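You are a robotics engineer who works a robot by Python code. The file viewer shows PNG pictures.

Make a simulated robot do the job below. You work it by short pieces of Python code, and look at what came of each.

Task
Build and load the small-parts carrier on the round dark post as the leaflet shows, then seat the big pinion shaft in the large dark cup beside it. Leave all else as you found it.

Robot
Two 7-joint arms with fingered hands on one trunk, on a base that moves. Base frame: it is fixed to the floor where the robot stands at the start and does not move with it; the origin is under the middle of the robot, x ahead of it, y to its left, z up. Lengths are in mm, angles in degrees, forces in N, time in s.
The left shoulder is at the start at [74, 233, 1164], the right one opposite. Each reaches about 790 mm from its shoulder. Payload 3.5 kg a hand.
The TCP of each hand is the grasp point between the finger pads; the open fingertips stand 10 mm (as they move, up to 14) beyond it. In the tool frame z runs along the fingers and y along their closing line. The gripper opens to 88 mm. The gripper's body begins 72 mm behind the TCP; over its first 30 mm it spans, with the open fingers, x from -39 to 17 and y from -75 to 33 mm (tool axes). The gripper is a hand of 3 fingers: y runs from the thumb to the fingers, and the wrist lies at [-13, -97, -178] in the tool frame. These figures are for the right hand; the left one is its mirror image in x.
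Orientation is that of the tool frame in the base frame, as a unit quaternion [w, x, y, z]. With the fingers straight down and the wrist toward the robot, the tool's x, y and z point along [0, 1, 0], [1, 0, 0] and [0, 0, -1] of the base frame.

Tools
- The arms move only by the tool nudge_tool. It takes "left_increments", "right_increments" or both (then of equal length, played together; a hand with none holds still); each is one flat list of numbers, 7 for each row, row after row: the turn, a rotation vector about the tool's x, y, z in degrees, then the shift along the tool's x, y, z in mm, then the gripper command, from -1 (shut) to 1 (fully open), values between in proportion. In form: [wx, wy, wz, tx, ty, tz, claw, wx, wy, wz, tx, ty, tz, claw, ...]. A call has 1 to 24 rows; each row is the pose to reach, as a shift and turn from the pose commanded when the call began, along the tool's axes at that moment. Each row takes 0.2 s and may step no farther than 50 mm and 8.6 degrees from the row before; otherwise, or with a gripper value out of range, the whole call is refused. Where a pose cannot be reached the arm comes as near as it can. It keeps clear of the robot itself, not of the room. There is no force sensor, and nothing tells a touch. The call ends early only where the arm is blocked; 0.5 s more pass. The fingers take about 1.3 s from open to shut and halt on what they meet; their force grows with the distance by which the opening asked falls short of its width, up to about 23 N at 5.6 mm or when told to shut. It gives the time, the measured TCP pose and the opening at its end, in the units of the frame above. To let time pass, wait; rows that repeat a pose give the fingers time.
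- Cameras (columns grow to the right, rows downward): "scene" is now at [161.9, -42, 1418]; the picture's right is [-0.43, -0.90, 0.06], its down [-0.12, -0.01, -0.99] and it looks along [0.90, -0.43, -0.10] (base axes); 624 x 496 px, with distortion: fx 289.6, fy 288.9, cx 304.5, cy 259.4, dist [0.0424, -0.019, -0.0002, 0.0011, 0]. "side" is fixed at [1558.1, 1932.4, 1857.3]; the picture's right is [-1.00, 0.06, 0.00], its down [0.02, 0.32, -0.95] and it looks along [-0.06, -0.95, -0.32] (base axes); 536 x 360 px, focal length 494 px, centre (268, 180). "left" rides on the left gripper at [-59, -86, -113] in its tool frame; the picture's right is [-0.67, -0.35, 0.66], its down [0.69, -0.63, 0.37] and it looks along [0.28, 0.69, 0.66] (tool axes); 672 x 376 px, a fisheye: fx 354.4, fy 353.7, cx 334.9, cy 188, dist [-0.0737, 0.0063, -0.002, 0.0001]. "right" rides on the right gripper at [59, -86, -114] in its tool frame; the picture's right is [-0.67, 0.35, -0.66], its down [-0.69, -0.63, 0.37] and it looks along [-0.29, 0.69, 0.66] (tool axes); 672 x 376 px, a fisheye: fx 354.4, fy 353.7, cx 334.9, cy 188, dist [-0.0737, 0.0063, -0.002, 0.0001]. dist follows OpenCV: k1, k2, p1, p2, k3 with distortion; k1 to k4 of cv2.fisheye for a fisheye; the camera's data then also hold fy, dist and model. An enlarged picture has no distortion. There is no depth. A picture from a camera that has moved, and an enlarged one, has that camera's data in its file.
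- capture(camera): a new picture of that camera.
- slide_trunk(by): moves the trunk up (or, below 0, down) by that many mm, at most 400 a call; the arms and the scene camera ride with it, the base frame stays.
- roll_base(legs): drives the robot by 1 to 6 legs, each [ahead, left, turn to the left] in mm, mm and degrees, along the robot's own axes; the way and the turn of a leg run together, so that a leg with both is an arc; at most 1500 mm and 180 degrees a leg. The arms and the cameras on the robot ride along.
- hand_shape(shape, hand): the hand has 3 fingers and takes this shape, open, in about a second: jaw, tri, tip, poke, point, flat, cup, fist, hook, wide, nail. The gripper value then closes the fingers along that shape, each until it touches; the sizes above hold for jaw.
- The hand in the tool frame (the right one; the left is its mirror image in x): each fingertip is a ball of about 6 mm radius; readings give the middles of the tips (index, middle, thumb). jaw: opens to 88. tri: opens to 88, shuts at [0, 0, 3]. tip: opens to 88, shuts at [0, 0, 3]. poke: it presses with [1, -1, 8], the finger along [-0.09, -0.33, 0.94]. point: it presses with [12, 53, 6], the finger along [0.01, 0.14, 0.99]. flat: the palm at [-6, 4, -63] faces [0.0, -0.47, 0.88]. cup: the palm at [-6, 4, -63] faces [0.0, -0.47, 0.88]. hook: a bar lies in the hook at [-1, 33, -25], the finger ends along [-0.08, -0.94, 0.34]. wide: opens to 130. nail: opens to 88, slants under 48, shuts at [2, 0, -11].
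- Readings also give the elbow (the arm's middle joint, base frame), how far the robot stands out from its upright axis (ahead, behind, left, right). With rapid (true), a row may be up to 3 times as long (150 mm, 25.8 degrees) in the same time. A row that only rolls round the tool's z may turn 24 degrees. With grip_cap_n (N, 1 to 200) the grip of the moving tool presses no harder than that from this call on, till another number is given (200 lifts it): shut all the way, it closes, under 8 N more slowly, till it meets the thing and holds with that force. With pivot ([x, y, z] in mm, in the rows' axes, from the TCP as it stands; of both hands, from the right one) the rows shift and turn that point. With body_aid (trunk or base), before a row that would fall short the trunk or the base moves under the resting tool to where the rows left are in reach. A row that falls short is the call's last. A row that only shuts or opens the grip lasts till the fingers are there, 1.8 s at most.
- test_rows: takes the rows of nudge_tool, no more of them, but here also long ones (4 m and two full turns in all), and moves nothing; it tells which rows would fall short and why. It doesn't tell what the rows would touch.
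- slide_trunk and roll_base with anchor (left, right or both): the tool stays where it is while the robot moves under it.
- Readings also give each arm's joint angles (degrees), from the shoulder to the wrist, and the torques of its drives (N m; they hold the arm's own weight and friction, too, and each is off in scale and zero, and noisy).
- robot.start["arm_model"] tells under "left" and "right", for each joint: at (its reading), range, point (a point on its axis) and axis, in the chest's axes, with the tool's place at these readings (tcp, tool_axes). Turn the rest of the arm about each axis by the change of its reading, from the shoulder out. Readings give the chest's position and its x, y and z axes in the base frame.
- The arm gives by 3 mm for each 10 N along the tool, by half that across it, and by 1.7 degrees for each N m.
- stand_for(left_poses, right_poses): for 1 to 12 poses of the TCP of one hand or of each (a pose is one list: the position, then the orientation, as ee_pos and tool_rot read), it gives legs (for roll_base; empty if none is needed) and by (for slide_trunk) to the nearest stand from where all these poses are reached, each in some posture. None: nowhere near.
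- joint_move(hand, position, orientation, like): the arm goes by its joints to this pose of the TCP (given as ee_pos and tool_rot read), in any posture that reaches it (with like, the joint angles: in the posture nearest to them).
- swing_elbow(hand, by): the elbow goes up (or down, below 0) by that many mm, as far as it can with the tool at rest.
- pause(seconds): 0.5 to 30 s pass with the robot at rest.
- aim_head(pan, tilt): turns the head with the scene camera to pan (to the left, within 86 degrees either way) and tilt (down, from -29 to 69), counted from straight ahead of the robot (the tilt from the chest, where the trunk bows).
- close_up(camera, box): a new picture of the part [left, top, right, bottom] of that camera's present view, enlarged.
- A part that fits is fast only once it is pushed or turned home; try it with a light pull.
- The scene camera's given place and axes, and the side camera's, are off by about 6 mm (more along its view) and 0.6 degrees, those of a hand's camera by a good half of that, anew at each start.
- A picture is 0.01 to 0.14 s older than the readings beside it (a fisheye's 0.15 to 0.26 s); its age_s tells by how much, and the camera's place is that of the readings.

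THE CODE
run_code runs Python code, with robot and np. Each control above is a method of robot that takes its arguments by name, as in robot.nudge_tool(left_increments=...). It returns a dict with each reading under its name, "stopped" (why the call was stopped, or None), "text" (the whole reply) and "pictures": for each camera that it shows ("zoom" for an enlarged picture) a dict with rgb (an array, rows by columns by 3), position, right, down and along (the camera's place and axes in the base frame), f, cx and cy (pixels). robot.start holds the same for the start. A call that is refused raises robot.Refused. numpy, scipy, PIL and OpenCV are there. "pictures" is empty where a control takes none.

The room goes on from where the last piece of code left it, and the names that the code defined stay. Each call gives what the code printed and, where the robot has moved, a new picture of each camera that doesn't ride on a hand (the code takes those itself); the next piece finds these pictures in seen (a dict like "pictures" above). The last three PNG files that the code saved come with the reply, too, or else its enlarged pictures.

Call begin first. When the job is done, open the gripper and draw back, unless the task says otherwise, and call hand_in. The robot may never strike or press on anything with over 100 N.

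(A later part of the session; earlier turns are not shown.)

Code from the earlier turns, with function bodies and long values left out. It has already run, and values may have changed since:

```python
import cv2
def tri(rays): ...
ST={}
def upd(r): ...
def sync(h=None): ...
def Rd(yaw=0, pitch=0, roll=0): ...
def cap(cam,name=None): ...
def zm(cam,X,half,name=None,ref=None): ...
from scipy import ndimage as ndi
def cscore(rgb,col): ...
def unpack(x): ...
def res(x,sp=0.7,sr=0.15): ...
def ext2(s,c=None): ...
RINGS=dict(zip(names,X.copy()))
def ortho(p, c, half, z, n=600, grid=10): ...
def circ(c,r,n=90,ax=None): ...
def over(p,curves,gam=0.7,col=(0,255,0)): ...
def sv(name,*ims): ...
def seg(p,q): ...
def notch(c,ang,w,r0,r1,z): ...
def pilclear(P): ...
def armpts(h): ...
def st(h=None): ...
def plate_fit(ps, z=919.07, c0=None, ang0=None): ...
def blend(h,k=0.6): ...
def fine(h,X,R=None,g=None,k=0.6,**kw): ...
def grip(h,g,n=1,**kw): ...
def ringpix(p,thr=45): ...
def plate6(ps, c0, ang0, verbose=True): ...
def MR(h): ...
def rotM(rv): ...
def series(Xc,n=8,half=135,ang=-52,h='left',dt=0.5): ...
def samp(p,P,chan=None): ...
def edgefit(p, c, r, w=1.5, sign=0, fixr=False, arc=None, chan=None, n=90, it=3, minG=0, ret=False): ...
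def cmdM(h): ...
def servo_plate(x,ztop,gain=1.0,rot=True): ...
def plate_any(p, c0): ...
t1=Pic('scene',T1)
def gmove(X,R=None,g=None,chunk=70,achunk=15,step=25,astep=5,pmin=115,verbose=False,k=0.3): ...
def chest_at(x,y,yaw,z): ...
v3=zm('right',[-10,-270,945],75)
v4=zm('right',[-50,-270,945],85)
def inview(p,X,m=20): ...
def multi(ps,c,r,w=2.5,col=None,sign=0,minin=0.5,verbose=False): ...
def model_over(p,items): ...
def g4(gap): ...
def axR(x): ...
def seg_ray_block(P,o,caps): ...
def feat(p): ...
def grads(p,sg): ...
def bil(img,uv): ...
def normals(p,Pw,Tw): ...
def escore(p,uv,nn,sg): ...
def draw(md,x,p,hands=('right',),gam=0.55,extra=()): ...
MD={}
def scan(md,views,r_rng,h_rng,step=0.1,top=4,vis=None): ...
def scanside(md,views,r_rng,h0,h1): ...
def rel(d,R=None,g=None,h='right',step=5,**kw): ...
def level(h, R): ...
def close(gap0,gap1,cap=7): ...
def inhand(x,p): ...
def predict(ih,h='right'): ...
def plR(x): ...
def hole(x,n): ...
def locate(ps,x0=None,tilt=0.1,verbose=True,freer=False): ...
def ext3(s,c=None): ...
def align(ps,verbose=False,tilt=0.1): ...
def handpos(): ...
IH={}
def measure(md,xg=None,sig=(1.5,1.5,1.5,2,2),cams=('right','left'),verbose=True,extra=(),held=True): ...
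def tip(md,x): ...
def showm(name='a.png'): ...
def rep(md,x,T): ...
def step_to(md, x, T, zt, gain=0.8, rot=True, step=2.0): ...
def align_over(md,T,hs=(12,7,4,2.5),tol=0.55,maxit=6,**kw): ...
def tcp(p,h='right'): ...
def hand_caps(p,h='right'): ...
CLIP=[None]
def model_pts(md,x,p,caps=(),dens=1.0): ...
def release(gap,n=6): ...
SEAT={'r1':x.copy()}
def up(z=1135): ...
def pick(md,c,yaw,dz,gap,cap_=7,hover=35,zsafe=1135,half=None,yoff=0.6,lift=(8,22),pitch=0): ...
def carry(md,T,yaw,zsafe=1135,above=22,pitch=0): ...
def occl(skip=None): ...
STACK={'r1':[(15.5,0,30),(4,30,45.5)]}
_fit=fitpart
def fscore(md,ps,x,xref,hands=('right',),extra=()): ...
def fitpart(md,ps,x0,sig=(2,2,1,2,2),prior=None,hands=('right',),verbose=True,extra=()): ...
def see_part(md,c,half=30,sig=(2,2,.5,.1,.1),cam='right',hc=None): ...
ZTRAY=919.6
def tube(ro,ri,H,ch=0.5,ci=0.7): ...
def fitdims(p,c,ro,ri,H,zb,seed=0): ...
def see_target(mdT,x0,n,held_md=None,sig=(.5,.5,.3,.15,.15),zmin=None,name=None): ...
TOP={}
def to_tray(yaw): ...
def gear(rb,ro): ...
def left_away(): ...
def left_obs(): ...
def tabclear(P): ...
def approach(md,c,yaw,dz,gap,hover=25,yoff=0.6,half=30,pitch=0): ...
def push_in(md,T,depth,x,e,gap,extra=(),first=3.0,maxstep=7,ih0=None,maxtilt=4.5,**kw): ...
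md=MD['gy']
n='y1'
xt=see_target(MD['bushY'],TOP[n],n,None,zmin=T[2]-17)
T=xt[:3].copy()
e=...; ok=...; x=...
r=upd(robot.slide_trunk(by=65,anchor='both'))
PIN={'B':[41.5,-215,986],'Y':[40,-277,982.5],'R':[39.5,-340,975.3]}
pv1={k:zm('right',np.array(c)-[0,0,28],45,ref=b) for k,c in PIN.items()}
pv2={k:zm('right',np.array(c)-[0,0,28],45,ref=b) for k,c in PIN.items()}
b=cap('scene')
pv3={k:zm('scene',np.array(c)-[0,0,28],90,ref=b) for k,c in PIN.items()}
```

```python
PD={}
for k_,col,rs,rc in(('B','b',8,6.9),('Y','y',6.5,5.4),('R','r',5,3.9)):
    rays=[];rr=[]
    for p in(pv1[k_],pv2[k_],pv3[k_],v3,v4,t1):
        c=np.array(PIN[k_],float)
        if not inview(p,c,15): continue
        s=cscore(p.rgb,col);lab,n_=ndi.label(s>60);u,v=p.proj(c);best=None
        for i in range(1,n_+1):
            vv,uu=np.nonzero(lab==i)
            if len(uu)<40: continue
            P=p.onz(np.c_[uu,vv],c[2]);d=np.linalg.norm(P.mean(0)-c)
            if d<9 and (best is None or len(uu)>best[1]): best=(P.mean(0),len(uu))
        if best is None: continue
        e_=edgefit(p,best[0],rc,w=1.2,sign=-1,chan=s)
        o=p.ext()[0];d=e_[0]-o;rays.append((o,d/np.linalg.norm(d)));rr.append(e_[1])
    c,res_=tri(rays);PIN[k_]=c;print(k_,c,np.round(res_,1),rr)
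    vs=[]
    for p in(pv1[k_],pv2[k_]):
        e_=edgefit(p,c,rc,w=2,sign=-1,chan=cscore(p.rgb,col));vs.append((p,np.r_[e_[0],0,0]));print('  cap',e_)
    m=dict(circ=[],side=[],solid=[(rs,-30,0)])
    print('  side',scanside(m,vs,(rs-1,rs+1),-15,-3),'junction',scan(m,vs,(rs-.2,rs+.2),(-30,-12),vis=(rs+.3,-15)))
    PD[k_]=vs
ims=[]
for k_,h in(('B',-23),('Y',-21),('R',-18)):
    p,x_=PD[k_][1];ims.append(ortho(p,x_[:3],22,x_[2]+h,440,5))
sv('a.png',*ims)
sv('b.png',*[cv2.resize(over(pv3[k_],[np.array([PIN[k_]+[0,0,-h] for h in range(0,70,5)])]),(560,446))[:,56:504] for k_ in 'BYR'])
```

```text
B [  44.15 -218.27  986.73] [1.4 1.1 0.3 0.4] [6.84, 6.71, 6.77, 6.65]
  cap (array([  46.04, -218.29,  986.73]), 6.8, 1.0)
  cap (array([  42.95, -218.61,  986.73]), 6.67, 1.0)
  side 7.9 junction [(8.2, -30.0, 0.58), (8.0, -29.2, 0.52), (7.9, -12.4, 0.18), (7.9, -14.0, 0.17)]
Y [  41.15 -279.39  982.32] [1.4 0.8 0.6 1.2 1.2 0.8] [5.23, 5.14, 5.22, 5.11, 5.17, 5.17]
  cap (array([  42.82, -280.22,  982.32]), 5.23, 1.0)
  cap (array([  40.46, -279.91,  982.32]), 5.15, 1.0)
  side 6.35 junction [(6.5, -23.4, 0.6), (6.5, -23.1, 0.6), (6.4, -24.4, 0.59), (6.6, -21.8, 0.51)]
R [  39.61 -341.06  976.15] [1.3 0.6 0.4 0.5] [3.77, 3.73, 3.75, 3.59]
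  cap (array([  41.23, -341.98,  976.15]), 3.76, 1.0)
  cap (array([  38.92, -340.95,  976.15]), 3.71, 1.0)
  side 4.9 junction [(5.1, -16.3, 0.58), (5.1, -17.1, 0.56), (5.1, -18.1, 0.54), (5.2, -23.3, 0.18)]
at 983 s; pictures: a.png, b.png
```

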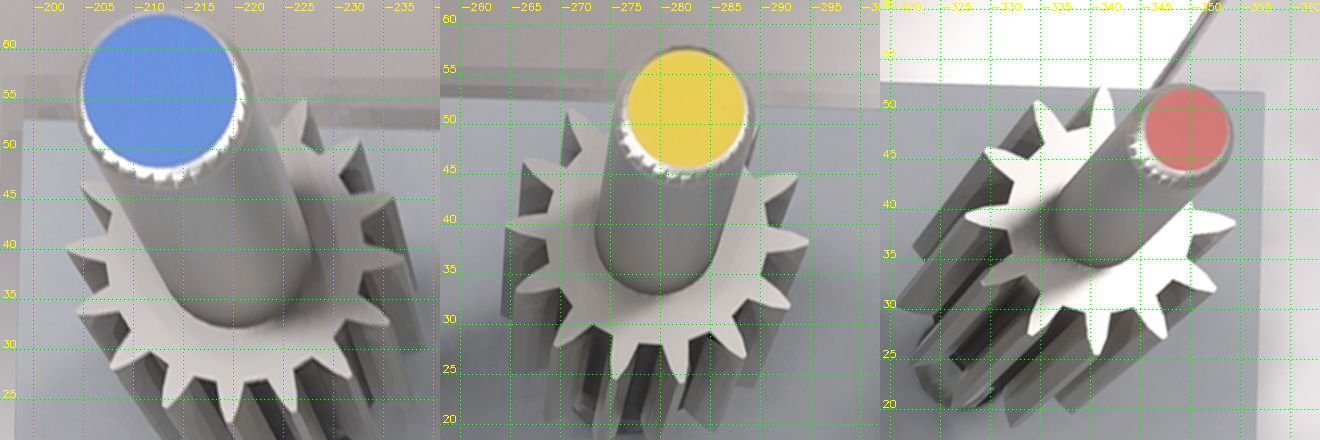

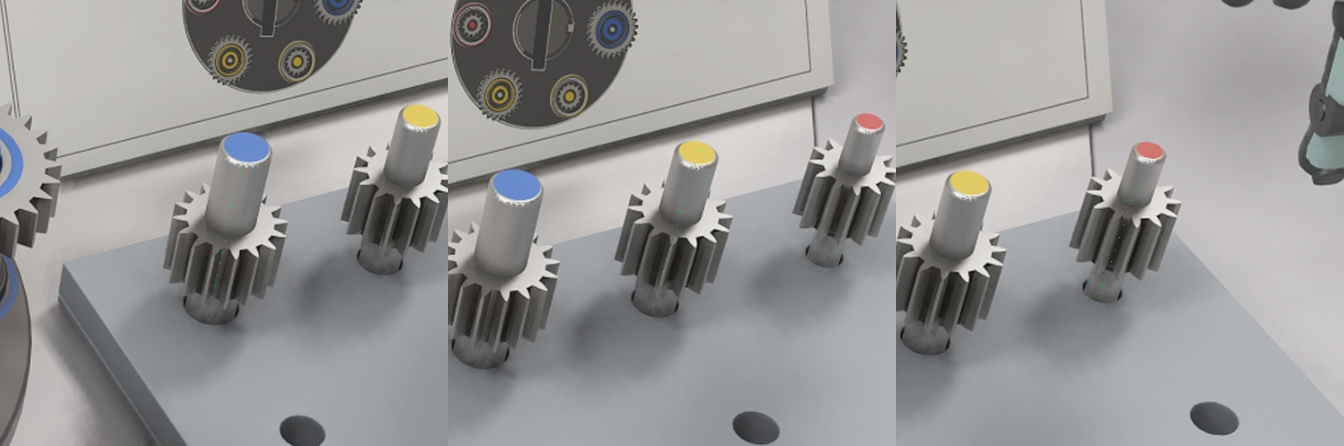

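```python
_mp2=model_pts
def model_pts(md,x,p,caps=(),dens=1.0):
    P,T,ids=_mp2(md,x,p,caps,dens)
    if 'teeth' not in md or md.get('phase') is None: return P,T,ids
    N_,r0,r1,ht,hb=md['teeth'];R=axR(x);o=p.ext()[0];ol=R.T@(o-x[:3]);a0=np.arctan2(ol[1],ol[0]);Ps=[];Ts=[]
    for i in range(N_):
        a_=np.radians(md['phase'])+2*np.pi*i/N_;u=np.array([np.cos(a_),np.sin(a_),0]);v=np.array([-u[1],u[0],0]);z=np.array([0,0,1.])
        for sg in(1,-1):
            for f_,w,sl in md['flank']:
                Ps.append(u*(r0+(r1-r0)*f_)+v*sg*w+z*ht);t=u-v*sg*sl;Ts.append(t/np.linalg.norm(t))
        a2=a_+np.pi/N_;u2=np.array([np.cos(a2),np.sin(a2),0]);Ps.append(u2*r0+z*ht);Ts.append(np.array([-u2[1],u2[0],0]))
        da=(a_-a0+np.pi)%(2*np.pi)-np.pi
        if 0.35<abs(da)<1.5:
            for h in np.linspace(hb+2,ht-2,int(max(3,7*dens))): Ps.append(u*r1+v*np.sign(da)*0.3+z*h);Ts.append(z)
    Q=np.array(Ps);U=np.array(Ts);Qw=Q@R.T+x[:3];rs=md['rs']
    cp_=list(caps)+[(x[:3]+R@np.array([0,0,ht+1]),x[:3]+R@np.array([0,0,-2]),rs+0.6)]
    vis=~seg_ray_block(Qw,o,cp_);uv=p.proj(Qw);H,Wd=p.rgb.shape[:2];vis&=(uv[:,0]>6)&(uv[:,0]<Wd-7)&(uv[:,1]>6)&(uv[:,1]<H-7)
    return np.r_[P,Q[vis]],np.r_[T,U[vis]],np.r_[ids,np.full(vis.sum(),200)]
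def pinion(rs,rc,Lu,N_,r0,r1,G=22,Ll=28):
    L=Lu+G+Ll
    return dict(circ=[(rc,0),(rs,-1.15),(rs,-Lu),(rs,-L+1.1)],side=[(rs,-Lu+.5,-1.2),(rs,-L+1.1,-Lu-G)],solid=[(rs,-L+1.1,-1.15),(rc,-1.2,0),(r1,-Lu-G,-Lu-.06)],
                teeth=(N_,r0,r1,-Lu,-Lu-G),flank=[(.2,1.38,.12),(.5,1.15,.28),(.8,.72,.45)],phase=None,rs=rs,r=r1,L=L,H=L,Lu=Lu,G=G,hc=-L*.5,half=L*.5+9,phalf=42)
MD.update(pB=pinion(7.95,6.75,28.2,16,12.95,16.9),pY=pinion(6.4,5.2,23.6,14,11.2,15.1),pR=pinion(4.95,3.75,17.5,12,9.4,13.4))
def findphase(md,ps,x,extra=(),around=None):
    N_=md['teeth'][0];phs=np.arange(0,360/N_,0.75) if around is None else around+np.arange(-2,2.01,0.4);sc=[]
    m=dict(md);m['circ']=[(0.01,-10)];m['side']=[]
    for ph in phs:
        m['phase']=ph;s=0
        for p in ps:
            P,T,ids=model_pts(m,x,p,hand_caps(p)+list(extra),0.6);k=p.f/np.linalg.norm(x[:3]-p.o0);P,T=P[ids==200],T[ids==200]
            if len(P)==0: continue
            uv,nn=normals(p,P@axR(x).T+x[:3],T@axR(x).T);g=escore(p,uv,nn,max(.9,(.3 if around is None else .15)*k));s+=(g/(g+4)).mean()
        sc.append(s)
    md['phase']=float(phs[int(np.argmax(sc))]);return md['phase']
_fit2=fitpart
def fitpart(md,ps,x0,sig=(2,2,1,2,2),prior=None,hands=('right',),verbose=True,extra=()):
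    if 'teeth' not in md: x=_fit2(md,ps,x0,sig,prior,hands,verbose,extra);return x
    x0=np.r_[x0,0,0][:5];prior=sig if prior is None else prior
    md['phase']=None;xa=_fit2(md,ps,x0,sig,prior,hands,False,extra);best=None
    for xs in(xa,x0):
        findphase(md,ps,xs,extra);x=_fit(md,ps,xs,sig=np.minimum(sig,[.6,.6,.5,1,1]),prior=prior,hands=hands,verbose=False,extra=extra)
        findphase(md,ps,x,extra,md['phase']);x=_fit(md,ps,x,sig=sig,prior=prior,hands=hands,verbose=False,extra=extra,coarse=False)
        sc=fscore(md,ps,x,x,hands,extra)/max(1,sum(q[1] for q in fitpart.q))
        if best is None or sc>best[0]: best=(sc,x,md['phase'],fitpart.q)
    md['phase']=best[2];fitpart.q=best[3]
    if verbose: print('fit',best[1],'score %.2f'%best[0],'phase',best[2],best[3])
    return best[1]
CLIP[0]=ZTRAY+1;ims=[]
for k_ in 'BYR':
    for p,x_ in PD[k_]:
        x=fitpart(MD['p'+k_],[p],x_,sig=(.5,.5,.4,2,2));ims.append(draw(MD['p'+k_],x,p)[110:560,110:560])
sv('a.png',*ims[0::2]);sv('b.png',*ims[1::2])
```

```text
fit [  45.77 -218.2   987.79   -2.      5.86] score 0.48 phase 17.3 [(161, 304, 0.101)]
fit [  43.28 -218.53  986.1    -0.41    2.06] score 0.47 phase -1.25 [(213, 296, 0.166)]
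fit [  41.92 -279.98  983.28    0.37    0.55] score 0.66 phase 9.799999999999999 [(192, 260, 0.069)]
fit [  40.53 -280.02  982.15    0.36    0.19] score 0.65 phase 9.0 [(195, 259, 0.072)]
fit [  40.42 -341.44  977.08    0.98    1.24] score 0.77 phase 28.9 [(190, 210, 0.066)]
fit [  39.48 -341.46  975.07    0.79    0.89] score 0.81 phase 28.5 [(191, 202, 0.065)]
at 983 s; pictures: a.png, b.png
```

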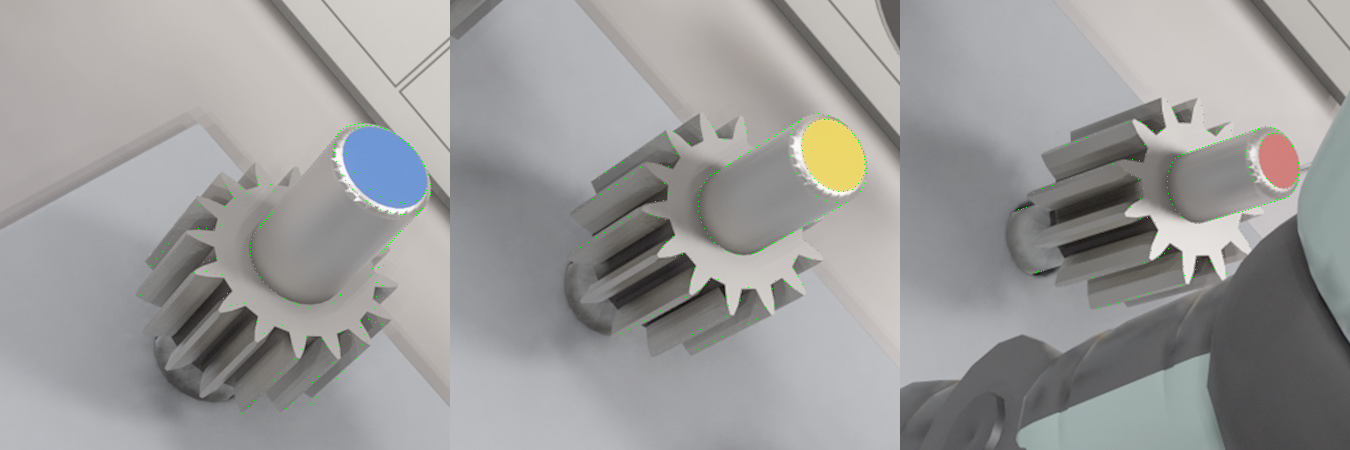

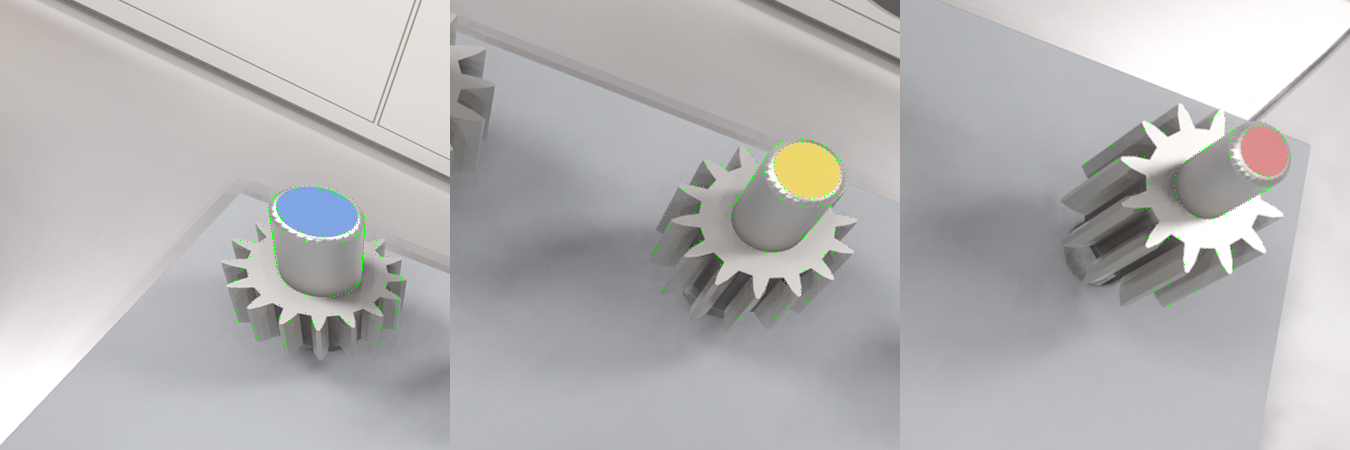

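```python
def trydims(k_,args):
    md_=pinion(*args);s=0;xs=[]
    for p,x_ in PD[k_]:
        findphase(md_,[p],x_);x=_fit(md_,[p],x_,sig=(.3,.3,.2,1,1),verbose=False,coarse=False);findphase(md_,[p],x,(),md_['phase'])
        x=_fit(md_,[p],x,sig=(.3,.3,.2,1,1),verbose=False,coarse=False);s+=fscore(md_,[p],x,x)/fitpart.q[0][1];xs.append(x[3:])
    return s/2,np.round(xs,1).tolist()
for Lu in(28.5,29.5,30.5,31.5):
    for r1 in(17,17.4): print('B',Lu,r1,trydims('B',(7.95,6.75,Lu,16,r1-4,r1)))
for Lu in(23.2,24,24.8):
    for r1 in(15.1,15.4): print('Y',Lu,r1,trydims('Y',(6.4,5.2,Lu,14,r1-4,r1)))
for Lu in(17,17.6,18.2): print('R',Lu,trydims('R',(4.95,3.75,Lu,12,9.4,13.4)))
```

```text
B 28.5 17 (np.float64(0.4781566185086841), [[0.3, 0.4], [-0.8, 1.4]])
B 28.5 17.4 (np.float64(0.4991322279118905), [[-0.4, 0.8], [-0.6, 1.5]])
B 29.5 17 (np.float64(0.5362322817366744), [[-0.1, 1.0], [-0.1, 0.6]])
B 29.5 17.4 (np.float64(0.5763749250756548), [[-0.0, 1.0], [-0.1, 0.6]])
B 30.5 17 (np.float64(0.537091952946307), [[0.0, -0.3], [0.4, -0.3]])
B 30.5 17.4 (np.float64(0.5661854251157173), [[0.2, -0.2], [0.4, -0.2]])
B 31.5 17 (np.float64(0.5316758035579154), [[0.3, -1.5], [0.6, -1.1]])
B 31.5 17.4 (np.float64(0.5482492095161116), [[0.6, -1.6], [0.9, -1.1]])
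Y 23.2 15.1 (np.float64(0.6558410515378832), [[0.3, 1.3], [0.5, 0.6]])
Y 23.2 15.4 (np.float64(0.6803565316760568), [[0.5, 1.5], [0.3, 0.7]])
Y 24 15.1 (np.float64(0.6361385477227071), [[-0.3, 0.2], [0.5, -0.5]])
Y 24 15.4 (np.float64(0.6772002017213301), [[-0.1, 0.1], [0.1, -0.2]])
Y 24.8 15.1 (np.float64(0.6291149693668694), [[-0.4, -1.2], [0.1, -1.4]])
Y 24.8 15.4 (np.float64(0.6621109920563633), [[-0.5, -1.2], [0.0, -1.2]])
R 17 (np.float64(0.728699925308103), [[1.6, 2.1], [1.3, 1.5]])
R 17.6 (np.float64(0.7891016743759938), [[0.9, 1.1], [0.6, 0.7]])
R 18.2 (np.float64(0.7866799237631088), [[-0.0, -0.2], [-0.2, -0.1]])
at 983 s; pictures: none, as the robot has not moved
```

```python
MD.update(pB=pinion(7.95,6.75,30,16,13.4,17.4),pY=pinion(6.4,5.2,24,14,11.4,15.4),pR=pinion(4.95,3.75,18,12,9.4,13.4))
def see_part(md,c,half=30,sig=(2,2,.5,.1,.1),cam='right',hc=None):
    hc=(md.get('hc',-8)*.7 if 'teeth' not in md else -md['Lu']-4) if hc is None else hc
    p=zm(cam,np.array(c[:3])+[0,0,hc],half)
    if 'teeth' in md: sig=np.maximum(sig,[0,0,0,.6,.6]);CLIP[0]=ZTRAY+1
    x=fitpart(md,[p],c,sig=sig);return x,p
gmove([20,-280,1060],Rd(5))
pick(MD['pB'],[43.5,-217.8,987.5],15,-35,48,cap_=7.8,zsafe=1060,hover=42,yoff=0.5,lift=(16,22));st('right')
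```

```text
fit [  43.99 -218.44  987.75   -0.02    0.25] score 0.70 phase 20.15 [(243, 279, 0.051)]
to go [  1.27  -0.54 -42.43]
fit [  43.36 -218.56  986.37    0.11    0.12] score 0.55 phase 20.25 [(206, 299, 0.058)]
to go [-1.08  0.01 -0.43]
fit [  43.46 -218.5   986.37    0.07    0.15] score 0.57 phase 20.25 [(207, 305, 0.044)]
to go [-0.49  0.5  -0.33]
right [  44.3 -218.9  952. ] err [ 0.8 -0.4  0.2] rerr [-0.1  0.2 -0. ] gap 47.1 elb [-324. -167. 1135.] q [ 33.  30.  12.  56.  62. -76. -13.] pil 219
gap 29.4 [[6.9, 21.6, 3.1], [-8.6, 20.9, 3.2], [-0.1, -20.1, 1.6]]
fit [  44.11 -219.01  986.61    0.55    0.84] score 0.56 phase 2.2499999999999996 [(167, 258, 0.044)]
in hand (array([ -0.24,   0.48, -34.8 ]), array([-0.01,  0.01, -1.  ]))
26.5 [[7.8, 19.8, 3.4], [-7.8, 20.0, 3.6], [0.2, -19.7, 3.2]]
fit [  42.26 -219.42 1024.32    0.91    1.2 ] score 0.57 phase 3.7499999999999996 [(203, 292, 0.073)]
in hand (array([ -0.39,   0.2 , -33.6 ]), array([-0.02,  0.01, -1.  ]))
right [  43.4 -220.   990.3] err [-0.1 -1.6  0.5] rerr [-0.1  0.2 -0. ] gap 26.5 elb [-322. -171. 1135.] q [ 34.  31.  13.  63.  63. -84.  -7.] pil 216
at 999 s; pictures: scene, side, a.png
```

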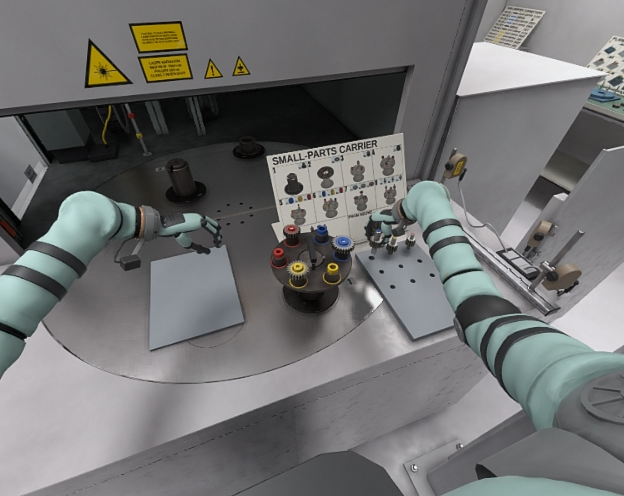

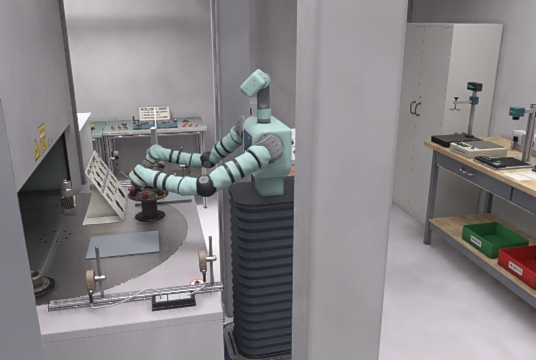

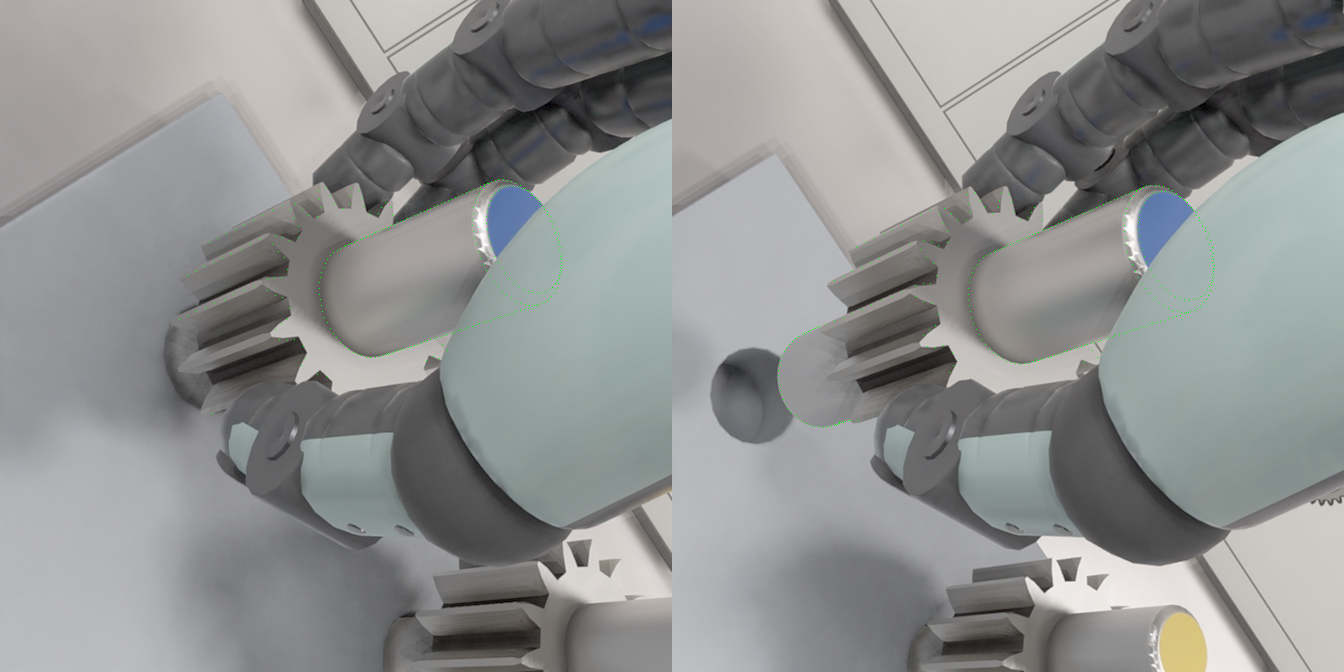

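```python
print(MD['pB']); print(MD['pY']); print(MD['pR']); print(TOP); print(STACK); print(IH); print(CLIP)
st('right')
```

```text
{'circ': [(6.75, 0), (7.95, -1.15), (7.95, -30), (7.95, -78.9)], 'side': [(7.95, -29.5, -1.2), (7.95, -78.9, -52)], 'solid': [(7.95, -78.9, -1.15), (6.75, -1.2, 0), (17.4, -52, -30.06)], 'teeth': (16, 13.4, 17.4, -30, -52), 'flank': [(0.2, 1.38, 0.12), (0.5, 1.15, 0.28), (0.8, 0.72, 0.45)], 'phase': 3.7499999999999996, 'rs': 7.95, 'r': 17.4, 'L': 80, 'H': 80, 'Lu': 30, 'G': 22, 'hc': -40.0, 'half': 49.0, 'phalf': 42}
{'circ': [(5.2, 0), (6.4, -1.15), (6.4, -24), (6.4, -72.9)], 'side': [(6.4, -23.5, -1.2), (6.4, -72.9, -46)], 'solid': [(6.4, -72.9, -1.15), (5.2, -1.2, 0), (15.4, -46, -24.06)], 'teeth': (14, 11.4, 15.4, -24, -46), 'flank': [(0.2, 1.38, 0.12), (0.5, 1.15, 0.28), (0.8, 0.72, 0.45)], 'phase': None, 'rs': 6.4, 'r': 15.4, 'L': 74, 'H': 74, 'Lu': 24, 'G': 22, 'hc': -37.0, 'half': 46.0, 'phalf': 42}
{'circ': [(3.75, 0), (4.95, -1.15), (4.95, -18), (4.95, -66.9)], 'side': [(4.95, -17.5, -1.2), (4.95, -66.9, -40)], 'solid': [(4.95, -66.9, -1.15), (3.75, -1.2, 0), (13.4, -40, -18.06)], 'teeth': (12, 9.4, 13.4, -18, -40), 'flank': [(0.2, 1.38, 0.12), (0.5, 1.15, 0.28), (0.8, 0.72, 0.45)], 'phase': None, 'rs': 4.95, 'r': 13.4, 'L': 68, 'H': 68, 'Lu': 18, 'G': 22, 'hc': -34.0, 'half': 43.0, 'phalf': 42}
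{'b2': array([ -13.54,  -81.66, 1080.13,   -0.03,   -0.  ]), 'r1': array([  76.34,   13.85, 1080.15,    0.08,    0.07]), 'y1': array([ -51.73,   44.04, 1080.08,   -0.04,    0.08]), 'b1': array([  59.61,  -59.94, 1067.13,    0.07,   -0.07]), 'y2': array([ -68.46,  -30.14, 1067.17,   -0.3 ,   -0.39]), 'r2': array([  20.92,   65.79, 1067.15,   -0.15,   -0.14])}
{'r1': [(15.5, 0, 30), (21.5, 30, 42), (7.7, 42, 47)], 'b2': [(15.5, 0, 30), (28, 30, 42), (11.7, 42, 47)], 'y1': [(15.5, 0, 30), (24.5, 30, 42), (9.7, 42, 47)], 'r2': [(15.5, 0, 24), (11.2, 24, 34)], 'b1': [(15.5, 0, 24), (11.2, 24, 34)], 'y2': [(15.5, 0, 24), (11.2, 24, 34)]}
{'ih': (array([ -0.39,   0.2 , -33.6 ]), array([-0.02,  0.01, -1.  ]))}
[920.6]
right [  43.4 -220.   990.3] err [-0.1 -1.6  0.5] rerr [-0.1  0.2 -0. ] gap 26.5 elb [-322. -171. 1135.] q [ 34.  31.  13.  63.  63. -84.  -7.] pil 216
at 999 s; pictures: none, as the robot has not moved
```

```python
md=MD['pB'];n='b1';T=TOP[n][:3].copy();CLIP[0]=None
carry(md,T,20,zsafe=1185,above=22)
x=measure(md,extra=occl(n));e=rep(md,x,T);showm()
sv('b.png',measure.wide['left'].rgb if hasattr(measure.wide['left'],'rgb') else None)
```

```text
right [  58.8  -59.8 1135.4] err [-2.   1.  -0.1] rerr [-0.2  0.1  0. ] gap 27.2 elb [-274. -132. 1165.] q [  45.   26.    2.   83.   70. -110.   27.] pil 272
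tip-entry [-1.52  1.82 21.6 ] tilt [1.8 1.2] | inhand [ -1.3   0.1 -33.1] gap 27.2 | q [(191, 0.056), (226, 0.074)] | plate [1033.82   -0.03    0.03 -103.15]
at 1008 s; pictures: scene, side, a.png, b.png
```

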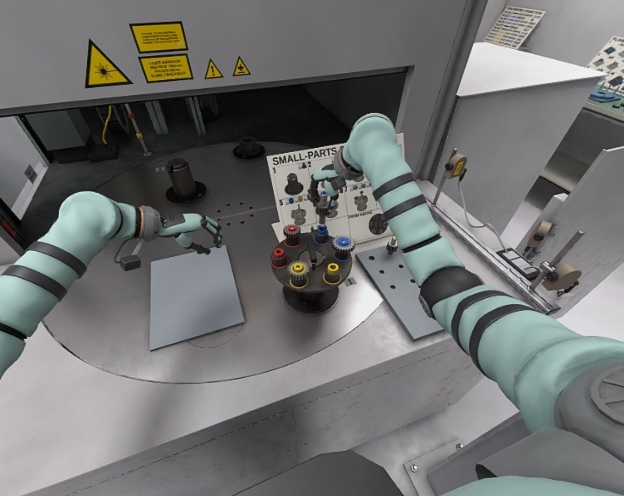

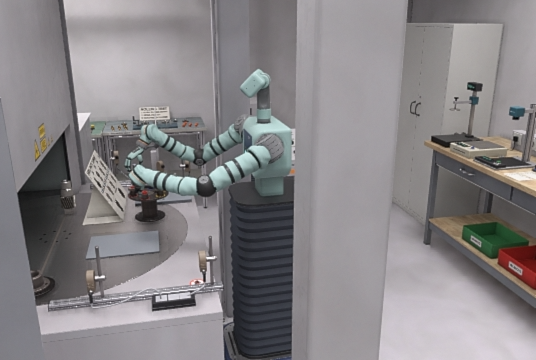

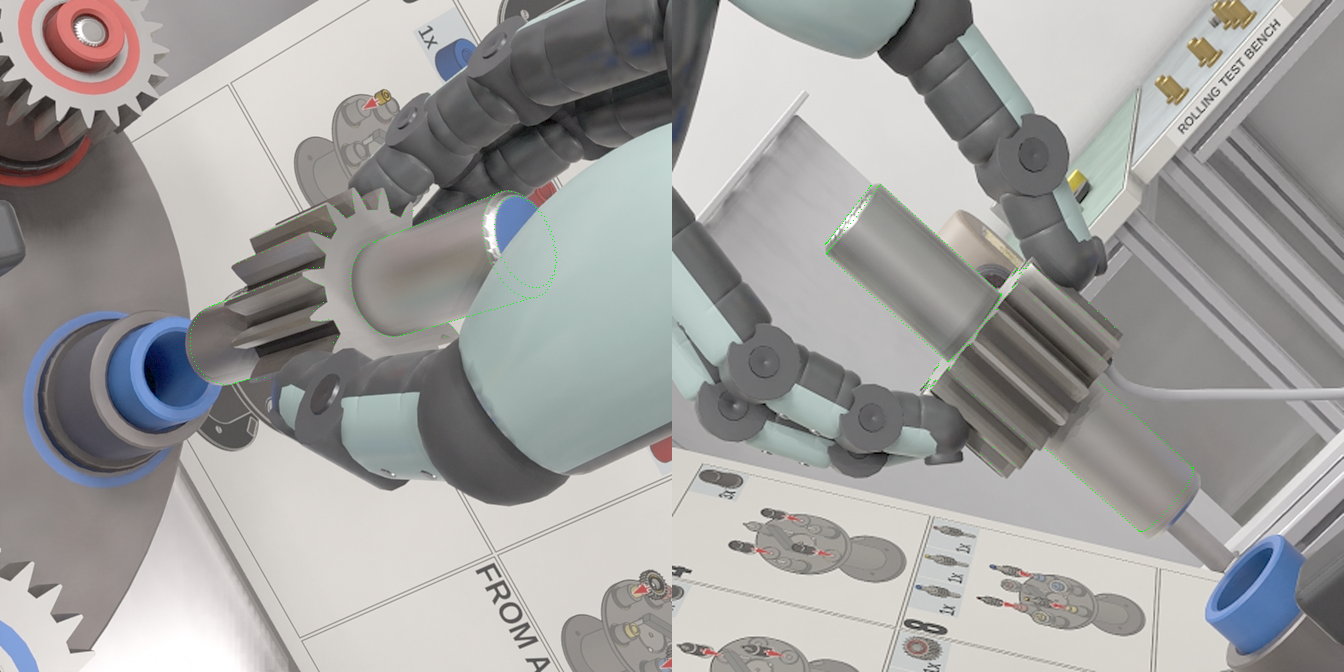

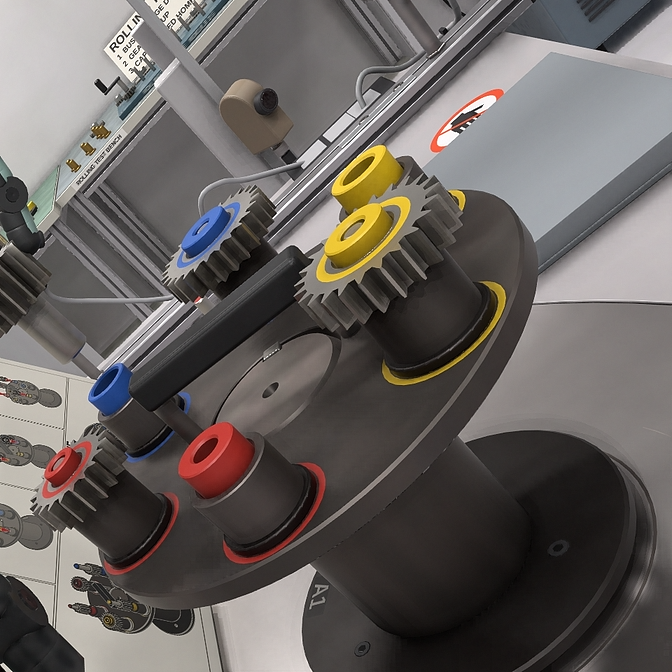

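```python
def pinmd(old,Ll):
    m=dict(old);rs=m['rs'];Lu=m['Lu'];G=m['G'];L=Lu+G+Ll
    m['circ']=[(rs-1.2,0),(rs,-1.15),(rs,-Lu),(rs,-(L-1.15)),(rs-1.2,-L)]
    m['side']=[(rs,-Lu+.5,-1.2),(rs,-(L-1.15),-Lu-G)]
    m['solid']=[(rs,-(L-1.15),-1.15),(rs-1.2,-1.2,0),(rs-1.2,-L,-L+1.2),(m['r'],-Lu-G,-Lu-.06)]
    m['L']=L;m['H']=L;m['hc']=-L/2;m['half']=L/2+9
    return m
md=pinmd(MD['pB'],30)
x=measure(md,extra=occl(n));e=rep(md,x,T)
pl=measure.ps[1]
im=draw(md,x,pl)
import PIL.Image as I
a=np.array(im) if not isinstance(im,np.ndarray) else im
u,v=pl.proj(tip(md,x)+[0,0,15]);u,v=int(u),int(v)
cr=a[max(0,v-150):v+150,max(0,u-150):u+150]
sv('a.png',np.array(I.fromarray(cr).resize((900,900),I.BICUBIC)))
xt=see_target(MD['slvB'],TOP[n],n,md,zmin=1057.4,name='b.png')
```

```text
tip-entry [-1.48  1.78 19.69] tilt [1.79 1.16] | inhand [ -1.3   0.1 -33.1] gap 27.2 | q [(208, 0.062), (258, 0.071)] | plate [1033.84   -0.04    0.03 -103.14]
target [  59.69  -59.94 1066.94    0.06    0.07] moved [ 0.09 -0.   -0.19] [(71, 82, 0.037), (185, 209, 0.041)]
at 1008 s; pictures: scene, side, a.png, b.png
```

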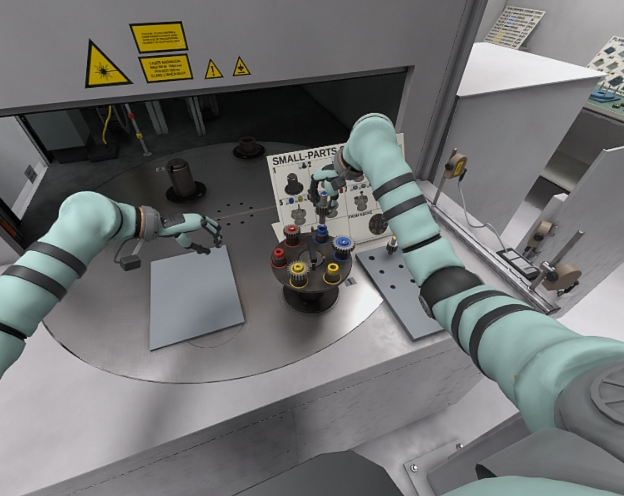

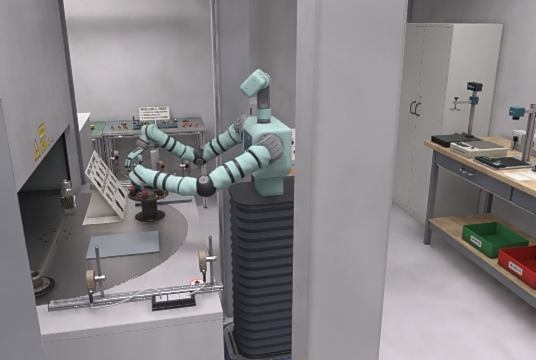

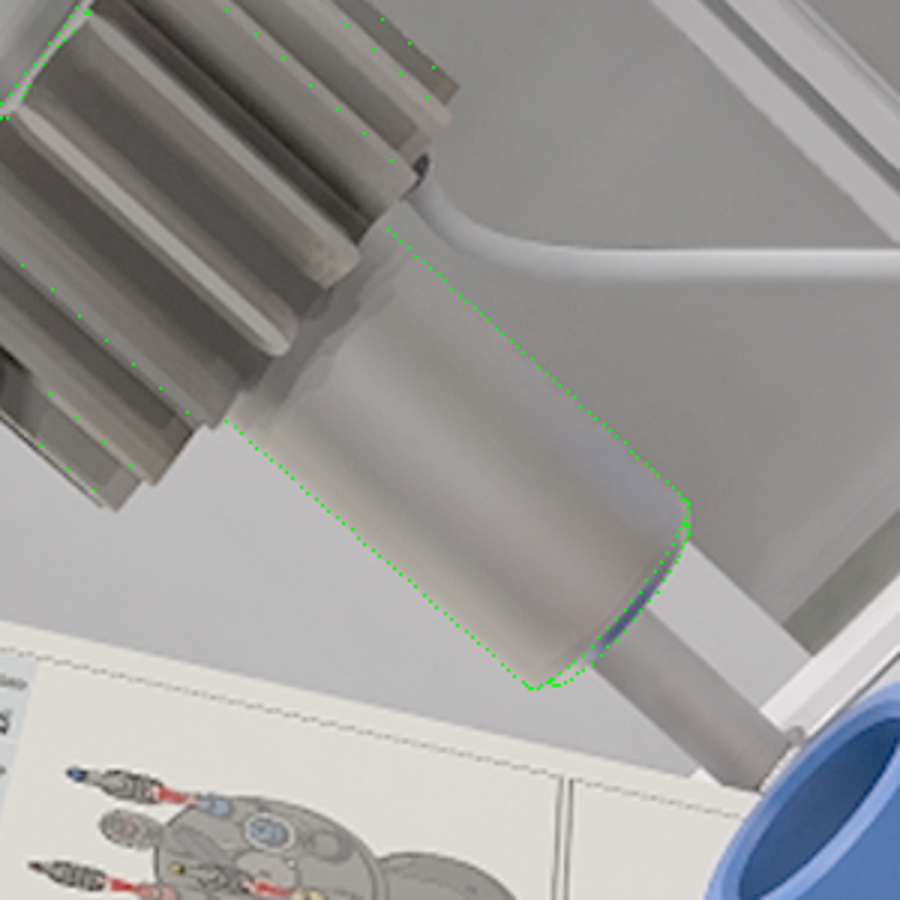

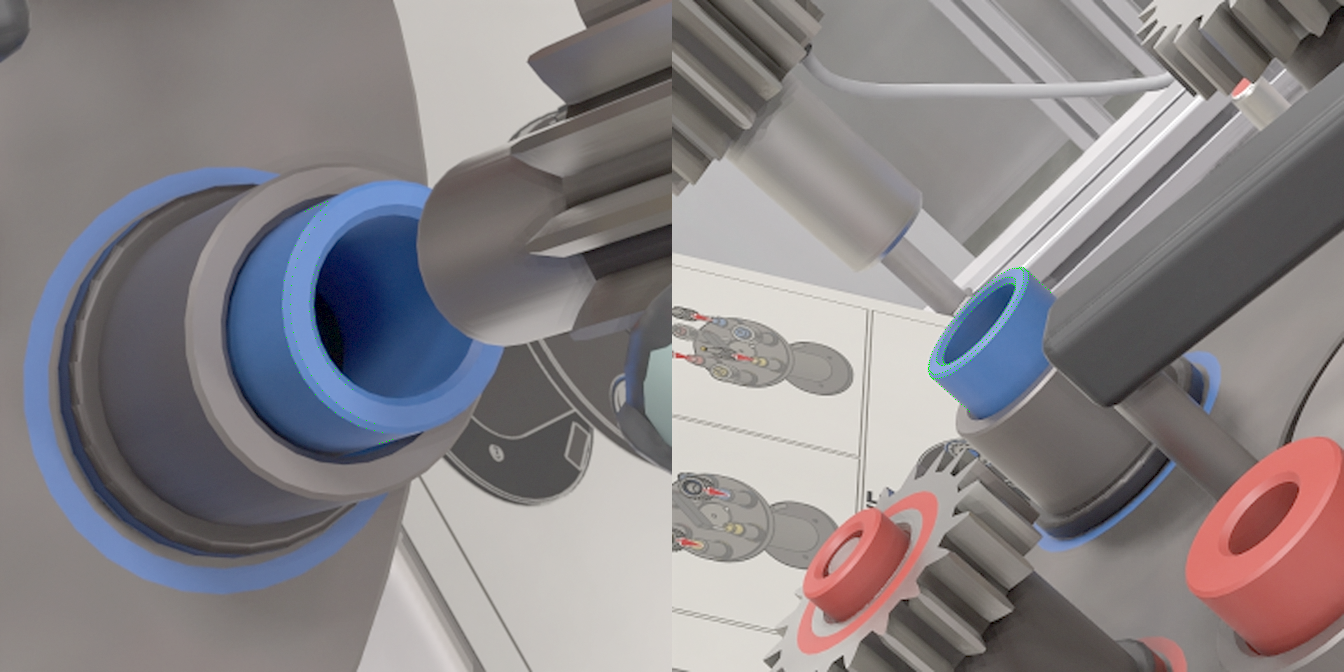

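```python
MD['pB']=md;T=xt[:3].copy()
x,e=align_over(md,T,hs=(12,7,4,2.5),extra=occl(n));showm()
```

```text
tip-entry [-1.58  1.82 19.84] tilt [1.79 1.18] | inhand [ -1.3   0.1 -33. ] gap 27.2 | q [(205, 0.061), (264, 0.076)] | plate [1033.82   -0.03    0.03 -103.14]
tip-entry [ 0.78 -0.52 11.9 ] tilt [ 0.02 -0.42] | inhand [ -1.2  -0.5 -33.1] gap 27.3 | q [(202, 0.082), (270, 0.075)] | plate [1033.8    -0.03    0.03 -103.14]
tip-entry [ 0.11 -0.77  7.18] tilt [ 0.08 -0.4 ] | inhand [ -1.2  -0.5 -33.2] gap 27.3 | q [(200, 0.056), (265, 0.098)] | plate [1033.79   -0.03    0.03 -103.15]
tip-entry [-0.42 -0.8   4.94] tilt [ 0.07 -0.41] | inhand [ -1.2  -0.4 -33.1] gap 27.3 | q [(203, 0.048), (250, 0.091)] | plate [1032.76   -0.04    0.04 -103.21]
tip-entry [-0.24  0.89  2.01] tilt [ 0.09 -0.56] | inhand [ -1.1  -0.6 -33.2] gap 27.3 | q [(205, 0.06), (280, 0.082)] | plate [1032.67    0.01    0.04 -103.22]
tip-entry [0.51 0.42 2.39] tilt [ 0.09 -0.52] | inhand [ -1.2  -0.5 -33.2] gap 27.3 | q [(203, 0.049), (261, 0.098)] | plate [1032.65    0.02    0.05 -103.21]
tip-entry [-0.24 -0.67  2.62] tilt [ 0.11 -0.54] | inhand [ -1.1  -0.6 -33.2] gap 27.3 | q [(203, 0.044), (279, 0.078)] | plate [1032.7     0.01    0.05 -103.21]
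tip-entry [-0.38  0.98  1.71] tilt [ 1.02 -0.18] | inhand [ -1.8  -0.4 -33. ] gap 26.4 | q [(201, 0.047), (269, 0.089)] | plate [1032.72   -0.01    0.04 -103.21]
tip-entry [-0.07 -0.38  3.42] tilt [ 0.24 -0.04] | inhand [ -1.8  -0.4 -32.9] gap 26.4 | q [(199, 0.045), (269, 0.093)] | plate [1032.68    0.      0.05 -103.22]
at 1018 s; pictures: scene, side, a.png
```

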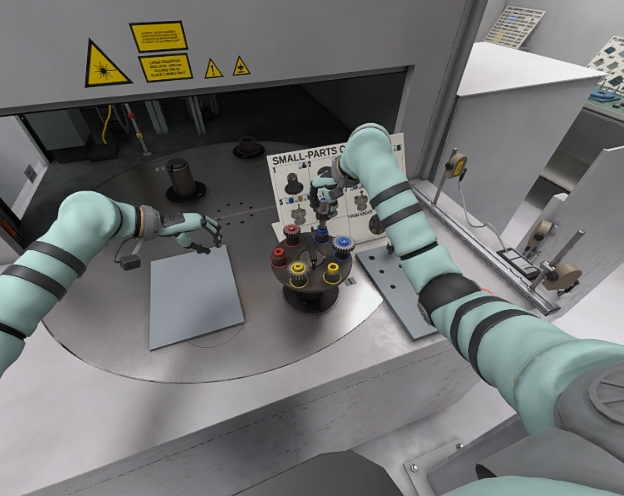

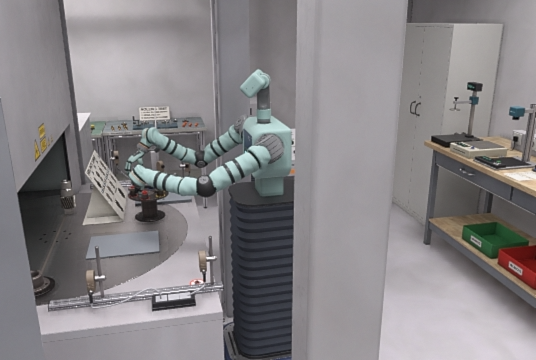

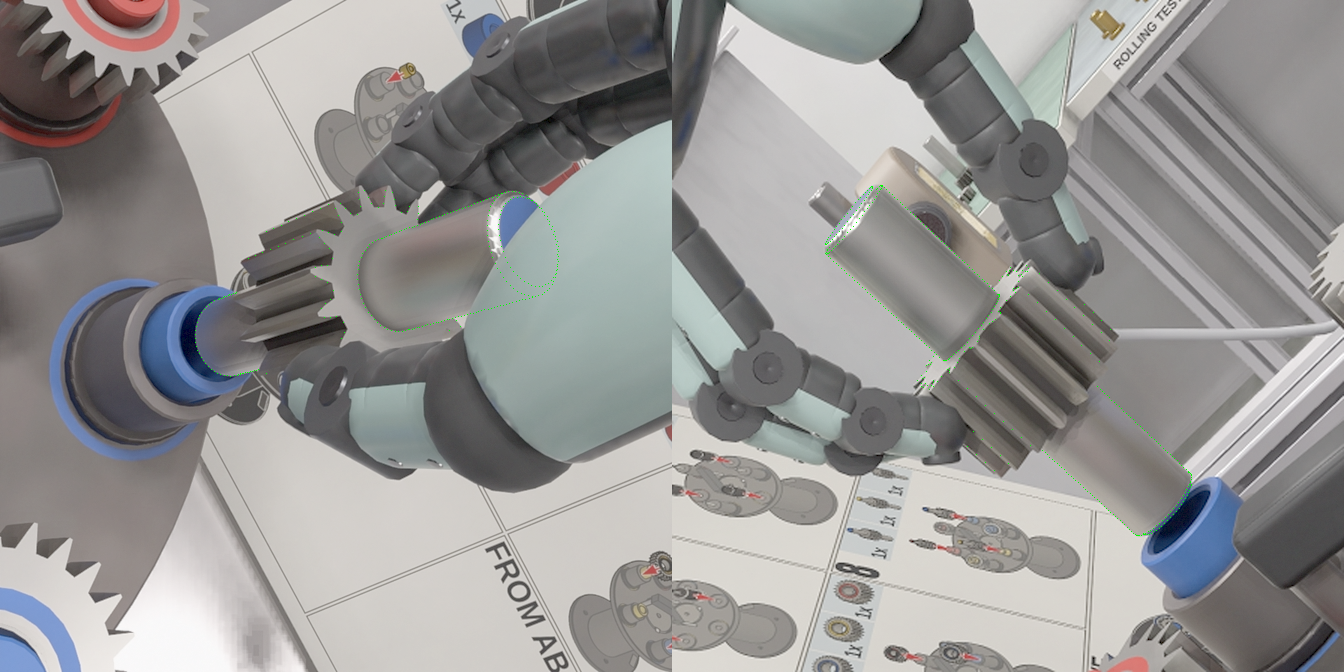

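```python
ok,x,e=push_in(md,T,26.5,x,e,46,extra=occl(n));print(ok)
```

```text
tip-entry [ 1.21  0.65 -3.62] tilt [-0.29 -0.01] | inhand [ -1.5  -0.3 -33.1] gap 26.4 | q [(196, 0.06), (267, 0.076)] | plate [1032.7     0.04    0.06 -103.21]
tip-entry [ 0.31  0.3  -9.76] tilt [0.37 0.27] | inhand [ -1.9  -0.3 -32.9] gap 26.4 | q [(171, 0.058), (244, 0.072)] | plate [1032.85   -0.03    0.03 -103.2 ]
tip-entry [ -0.7   -0.04 -17.4 ] tilt [0.48 0.29] | inhand [ -2.   -0.2 -32.9] gap 26.4 | q [(168, 0.056), (195, 0.092)] | plate [1032.76   -0.03    0.04 -103.2 ]
tip-entry [ -0.52  -0.37 -24.63] tilt [-0.19  0.4 ] | inhand [ -1.1   0.1 -33.1] gap 27.3 | q [(180, 0.048), (192, 0.075)] | plate [1032.78    0.01    0.04 -103.2 ]
tip-entry [  0.04  -0.34 -25.8 ] tilt [-0.1   0.52] | inhand [ -1.8  -0.  -33.2] gap 27.6 | q [(165, 0.05), (203, 0.082)] | plate [1032.62    0.04    0.07 -103.21]
tip-entry [ -0.01   0.06 -26.57] tilt [-0.52  0.59] | inhand [ -1.6   0.1 -33.2] gap 27.6 | q [(164, 0.044), (182, 0.074)] | plate [1032.64    0.03    0.06 -103.21]
tip-entry [ -0.31   0.26 -27.74] tilt [0.08 0.02] | inhand [ -1.6   0.1 -33.2] gap 44.6 | q [(212, 0.051), (251, 0.092)] | plate [1032.58    0.1     0.08 -103.2 ]
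True
at 1032 s; pictures: scene, side, a.png
```

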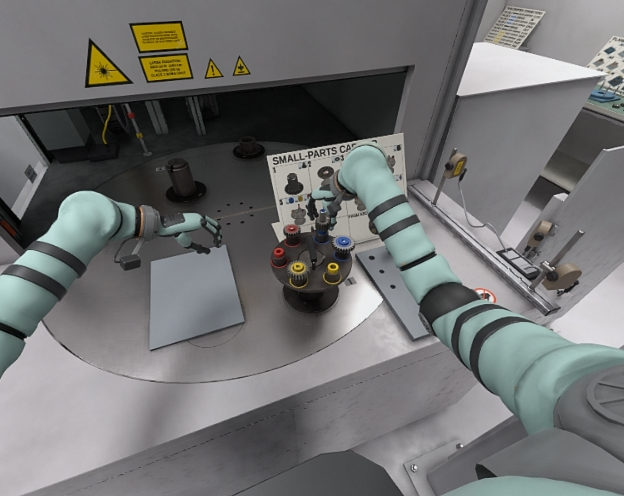

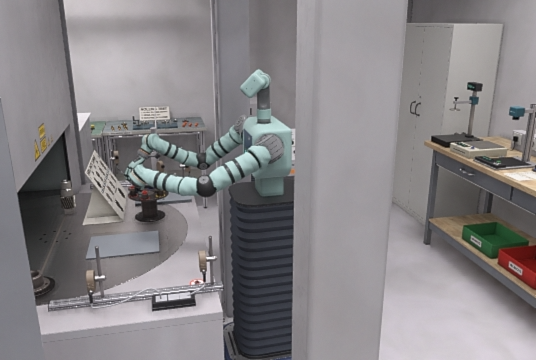

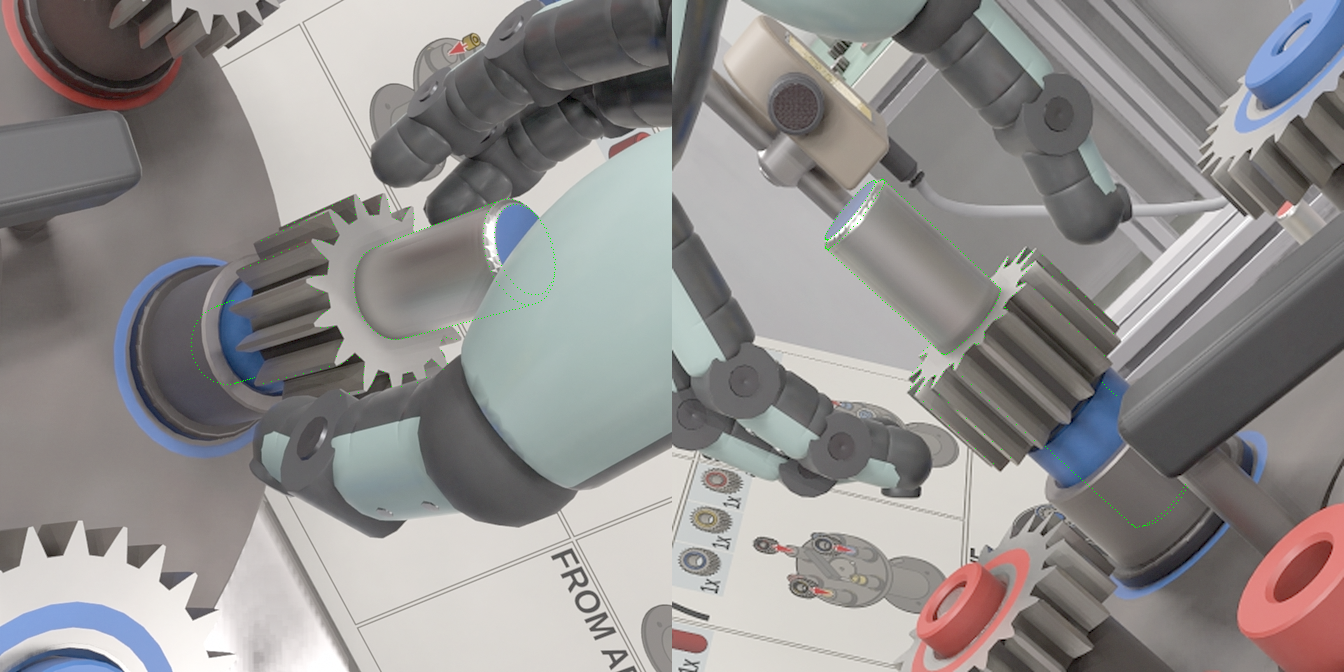

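```python
SEAT['pB']=x.copy();print(x)
up(1185);STACK['b1']=STACK['b1']+[(17.4,36,58),(8,58,88)]
MD['pY']=pinmd(MD['pY'],30);MD['pR']=pinmd(MD['pR'],30)
gmove([20,-190,1185],Rd(15));st('right')
gmove([41,-279.5,1100],Rd(15),g=g4(44));st('right')
xx,p=see_part(MD['pY'],np.array([41,-279.5,982.5]),42);sv('a.png',draw(MD['pY'],xx,p))
```

```text
[  59.4   -59.79 1121.2     0.08    0.02]
right [  19.9 -190.  1187.5] err [-0.1  0.   2.5] rerr [-0.2  0.1  0.1] gap 44.7 elb [-296. -195. 1188.] q [  42.   38.   15.   85.   83. -122.   27.] pil 212
right [  41.4 -280.1 1102.1] err [ 0.4 -0.6  2.1] rerr [-0.2 -0.   0.2] gap 44.2 elb [-301. -205. 1191.] q [  42.   40.   19.   60.   73. -100.   -3.] pil 198
fit [  40.77 -281.11  981.7    -0.08    0.07] score 0.72 phase 9.399999999999999 [(232, 262, 0.062)]
at 1039 s; pictures: scene, side, a.png
```

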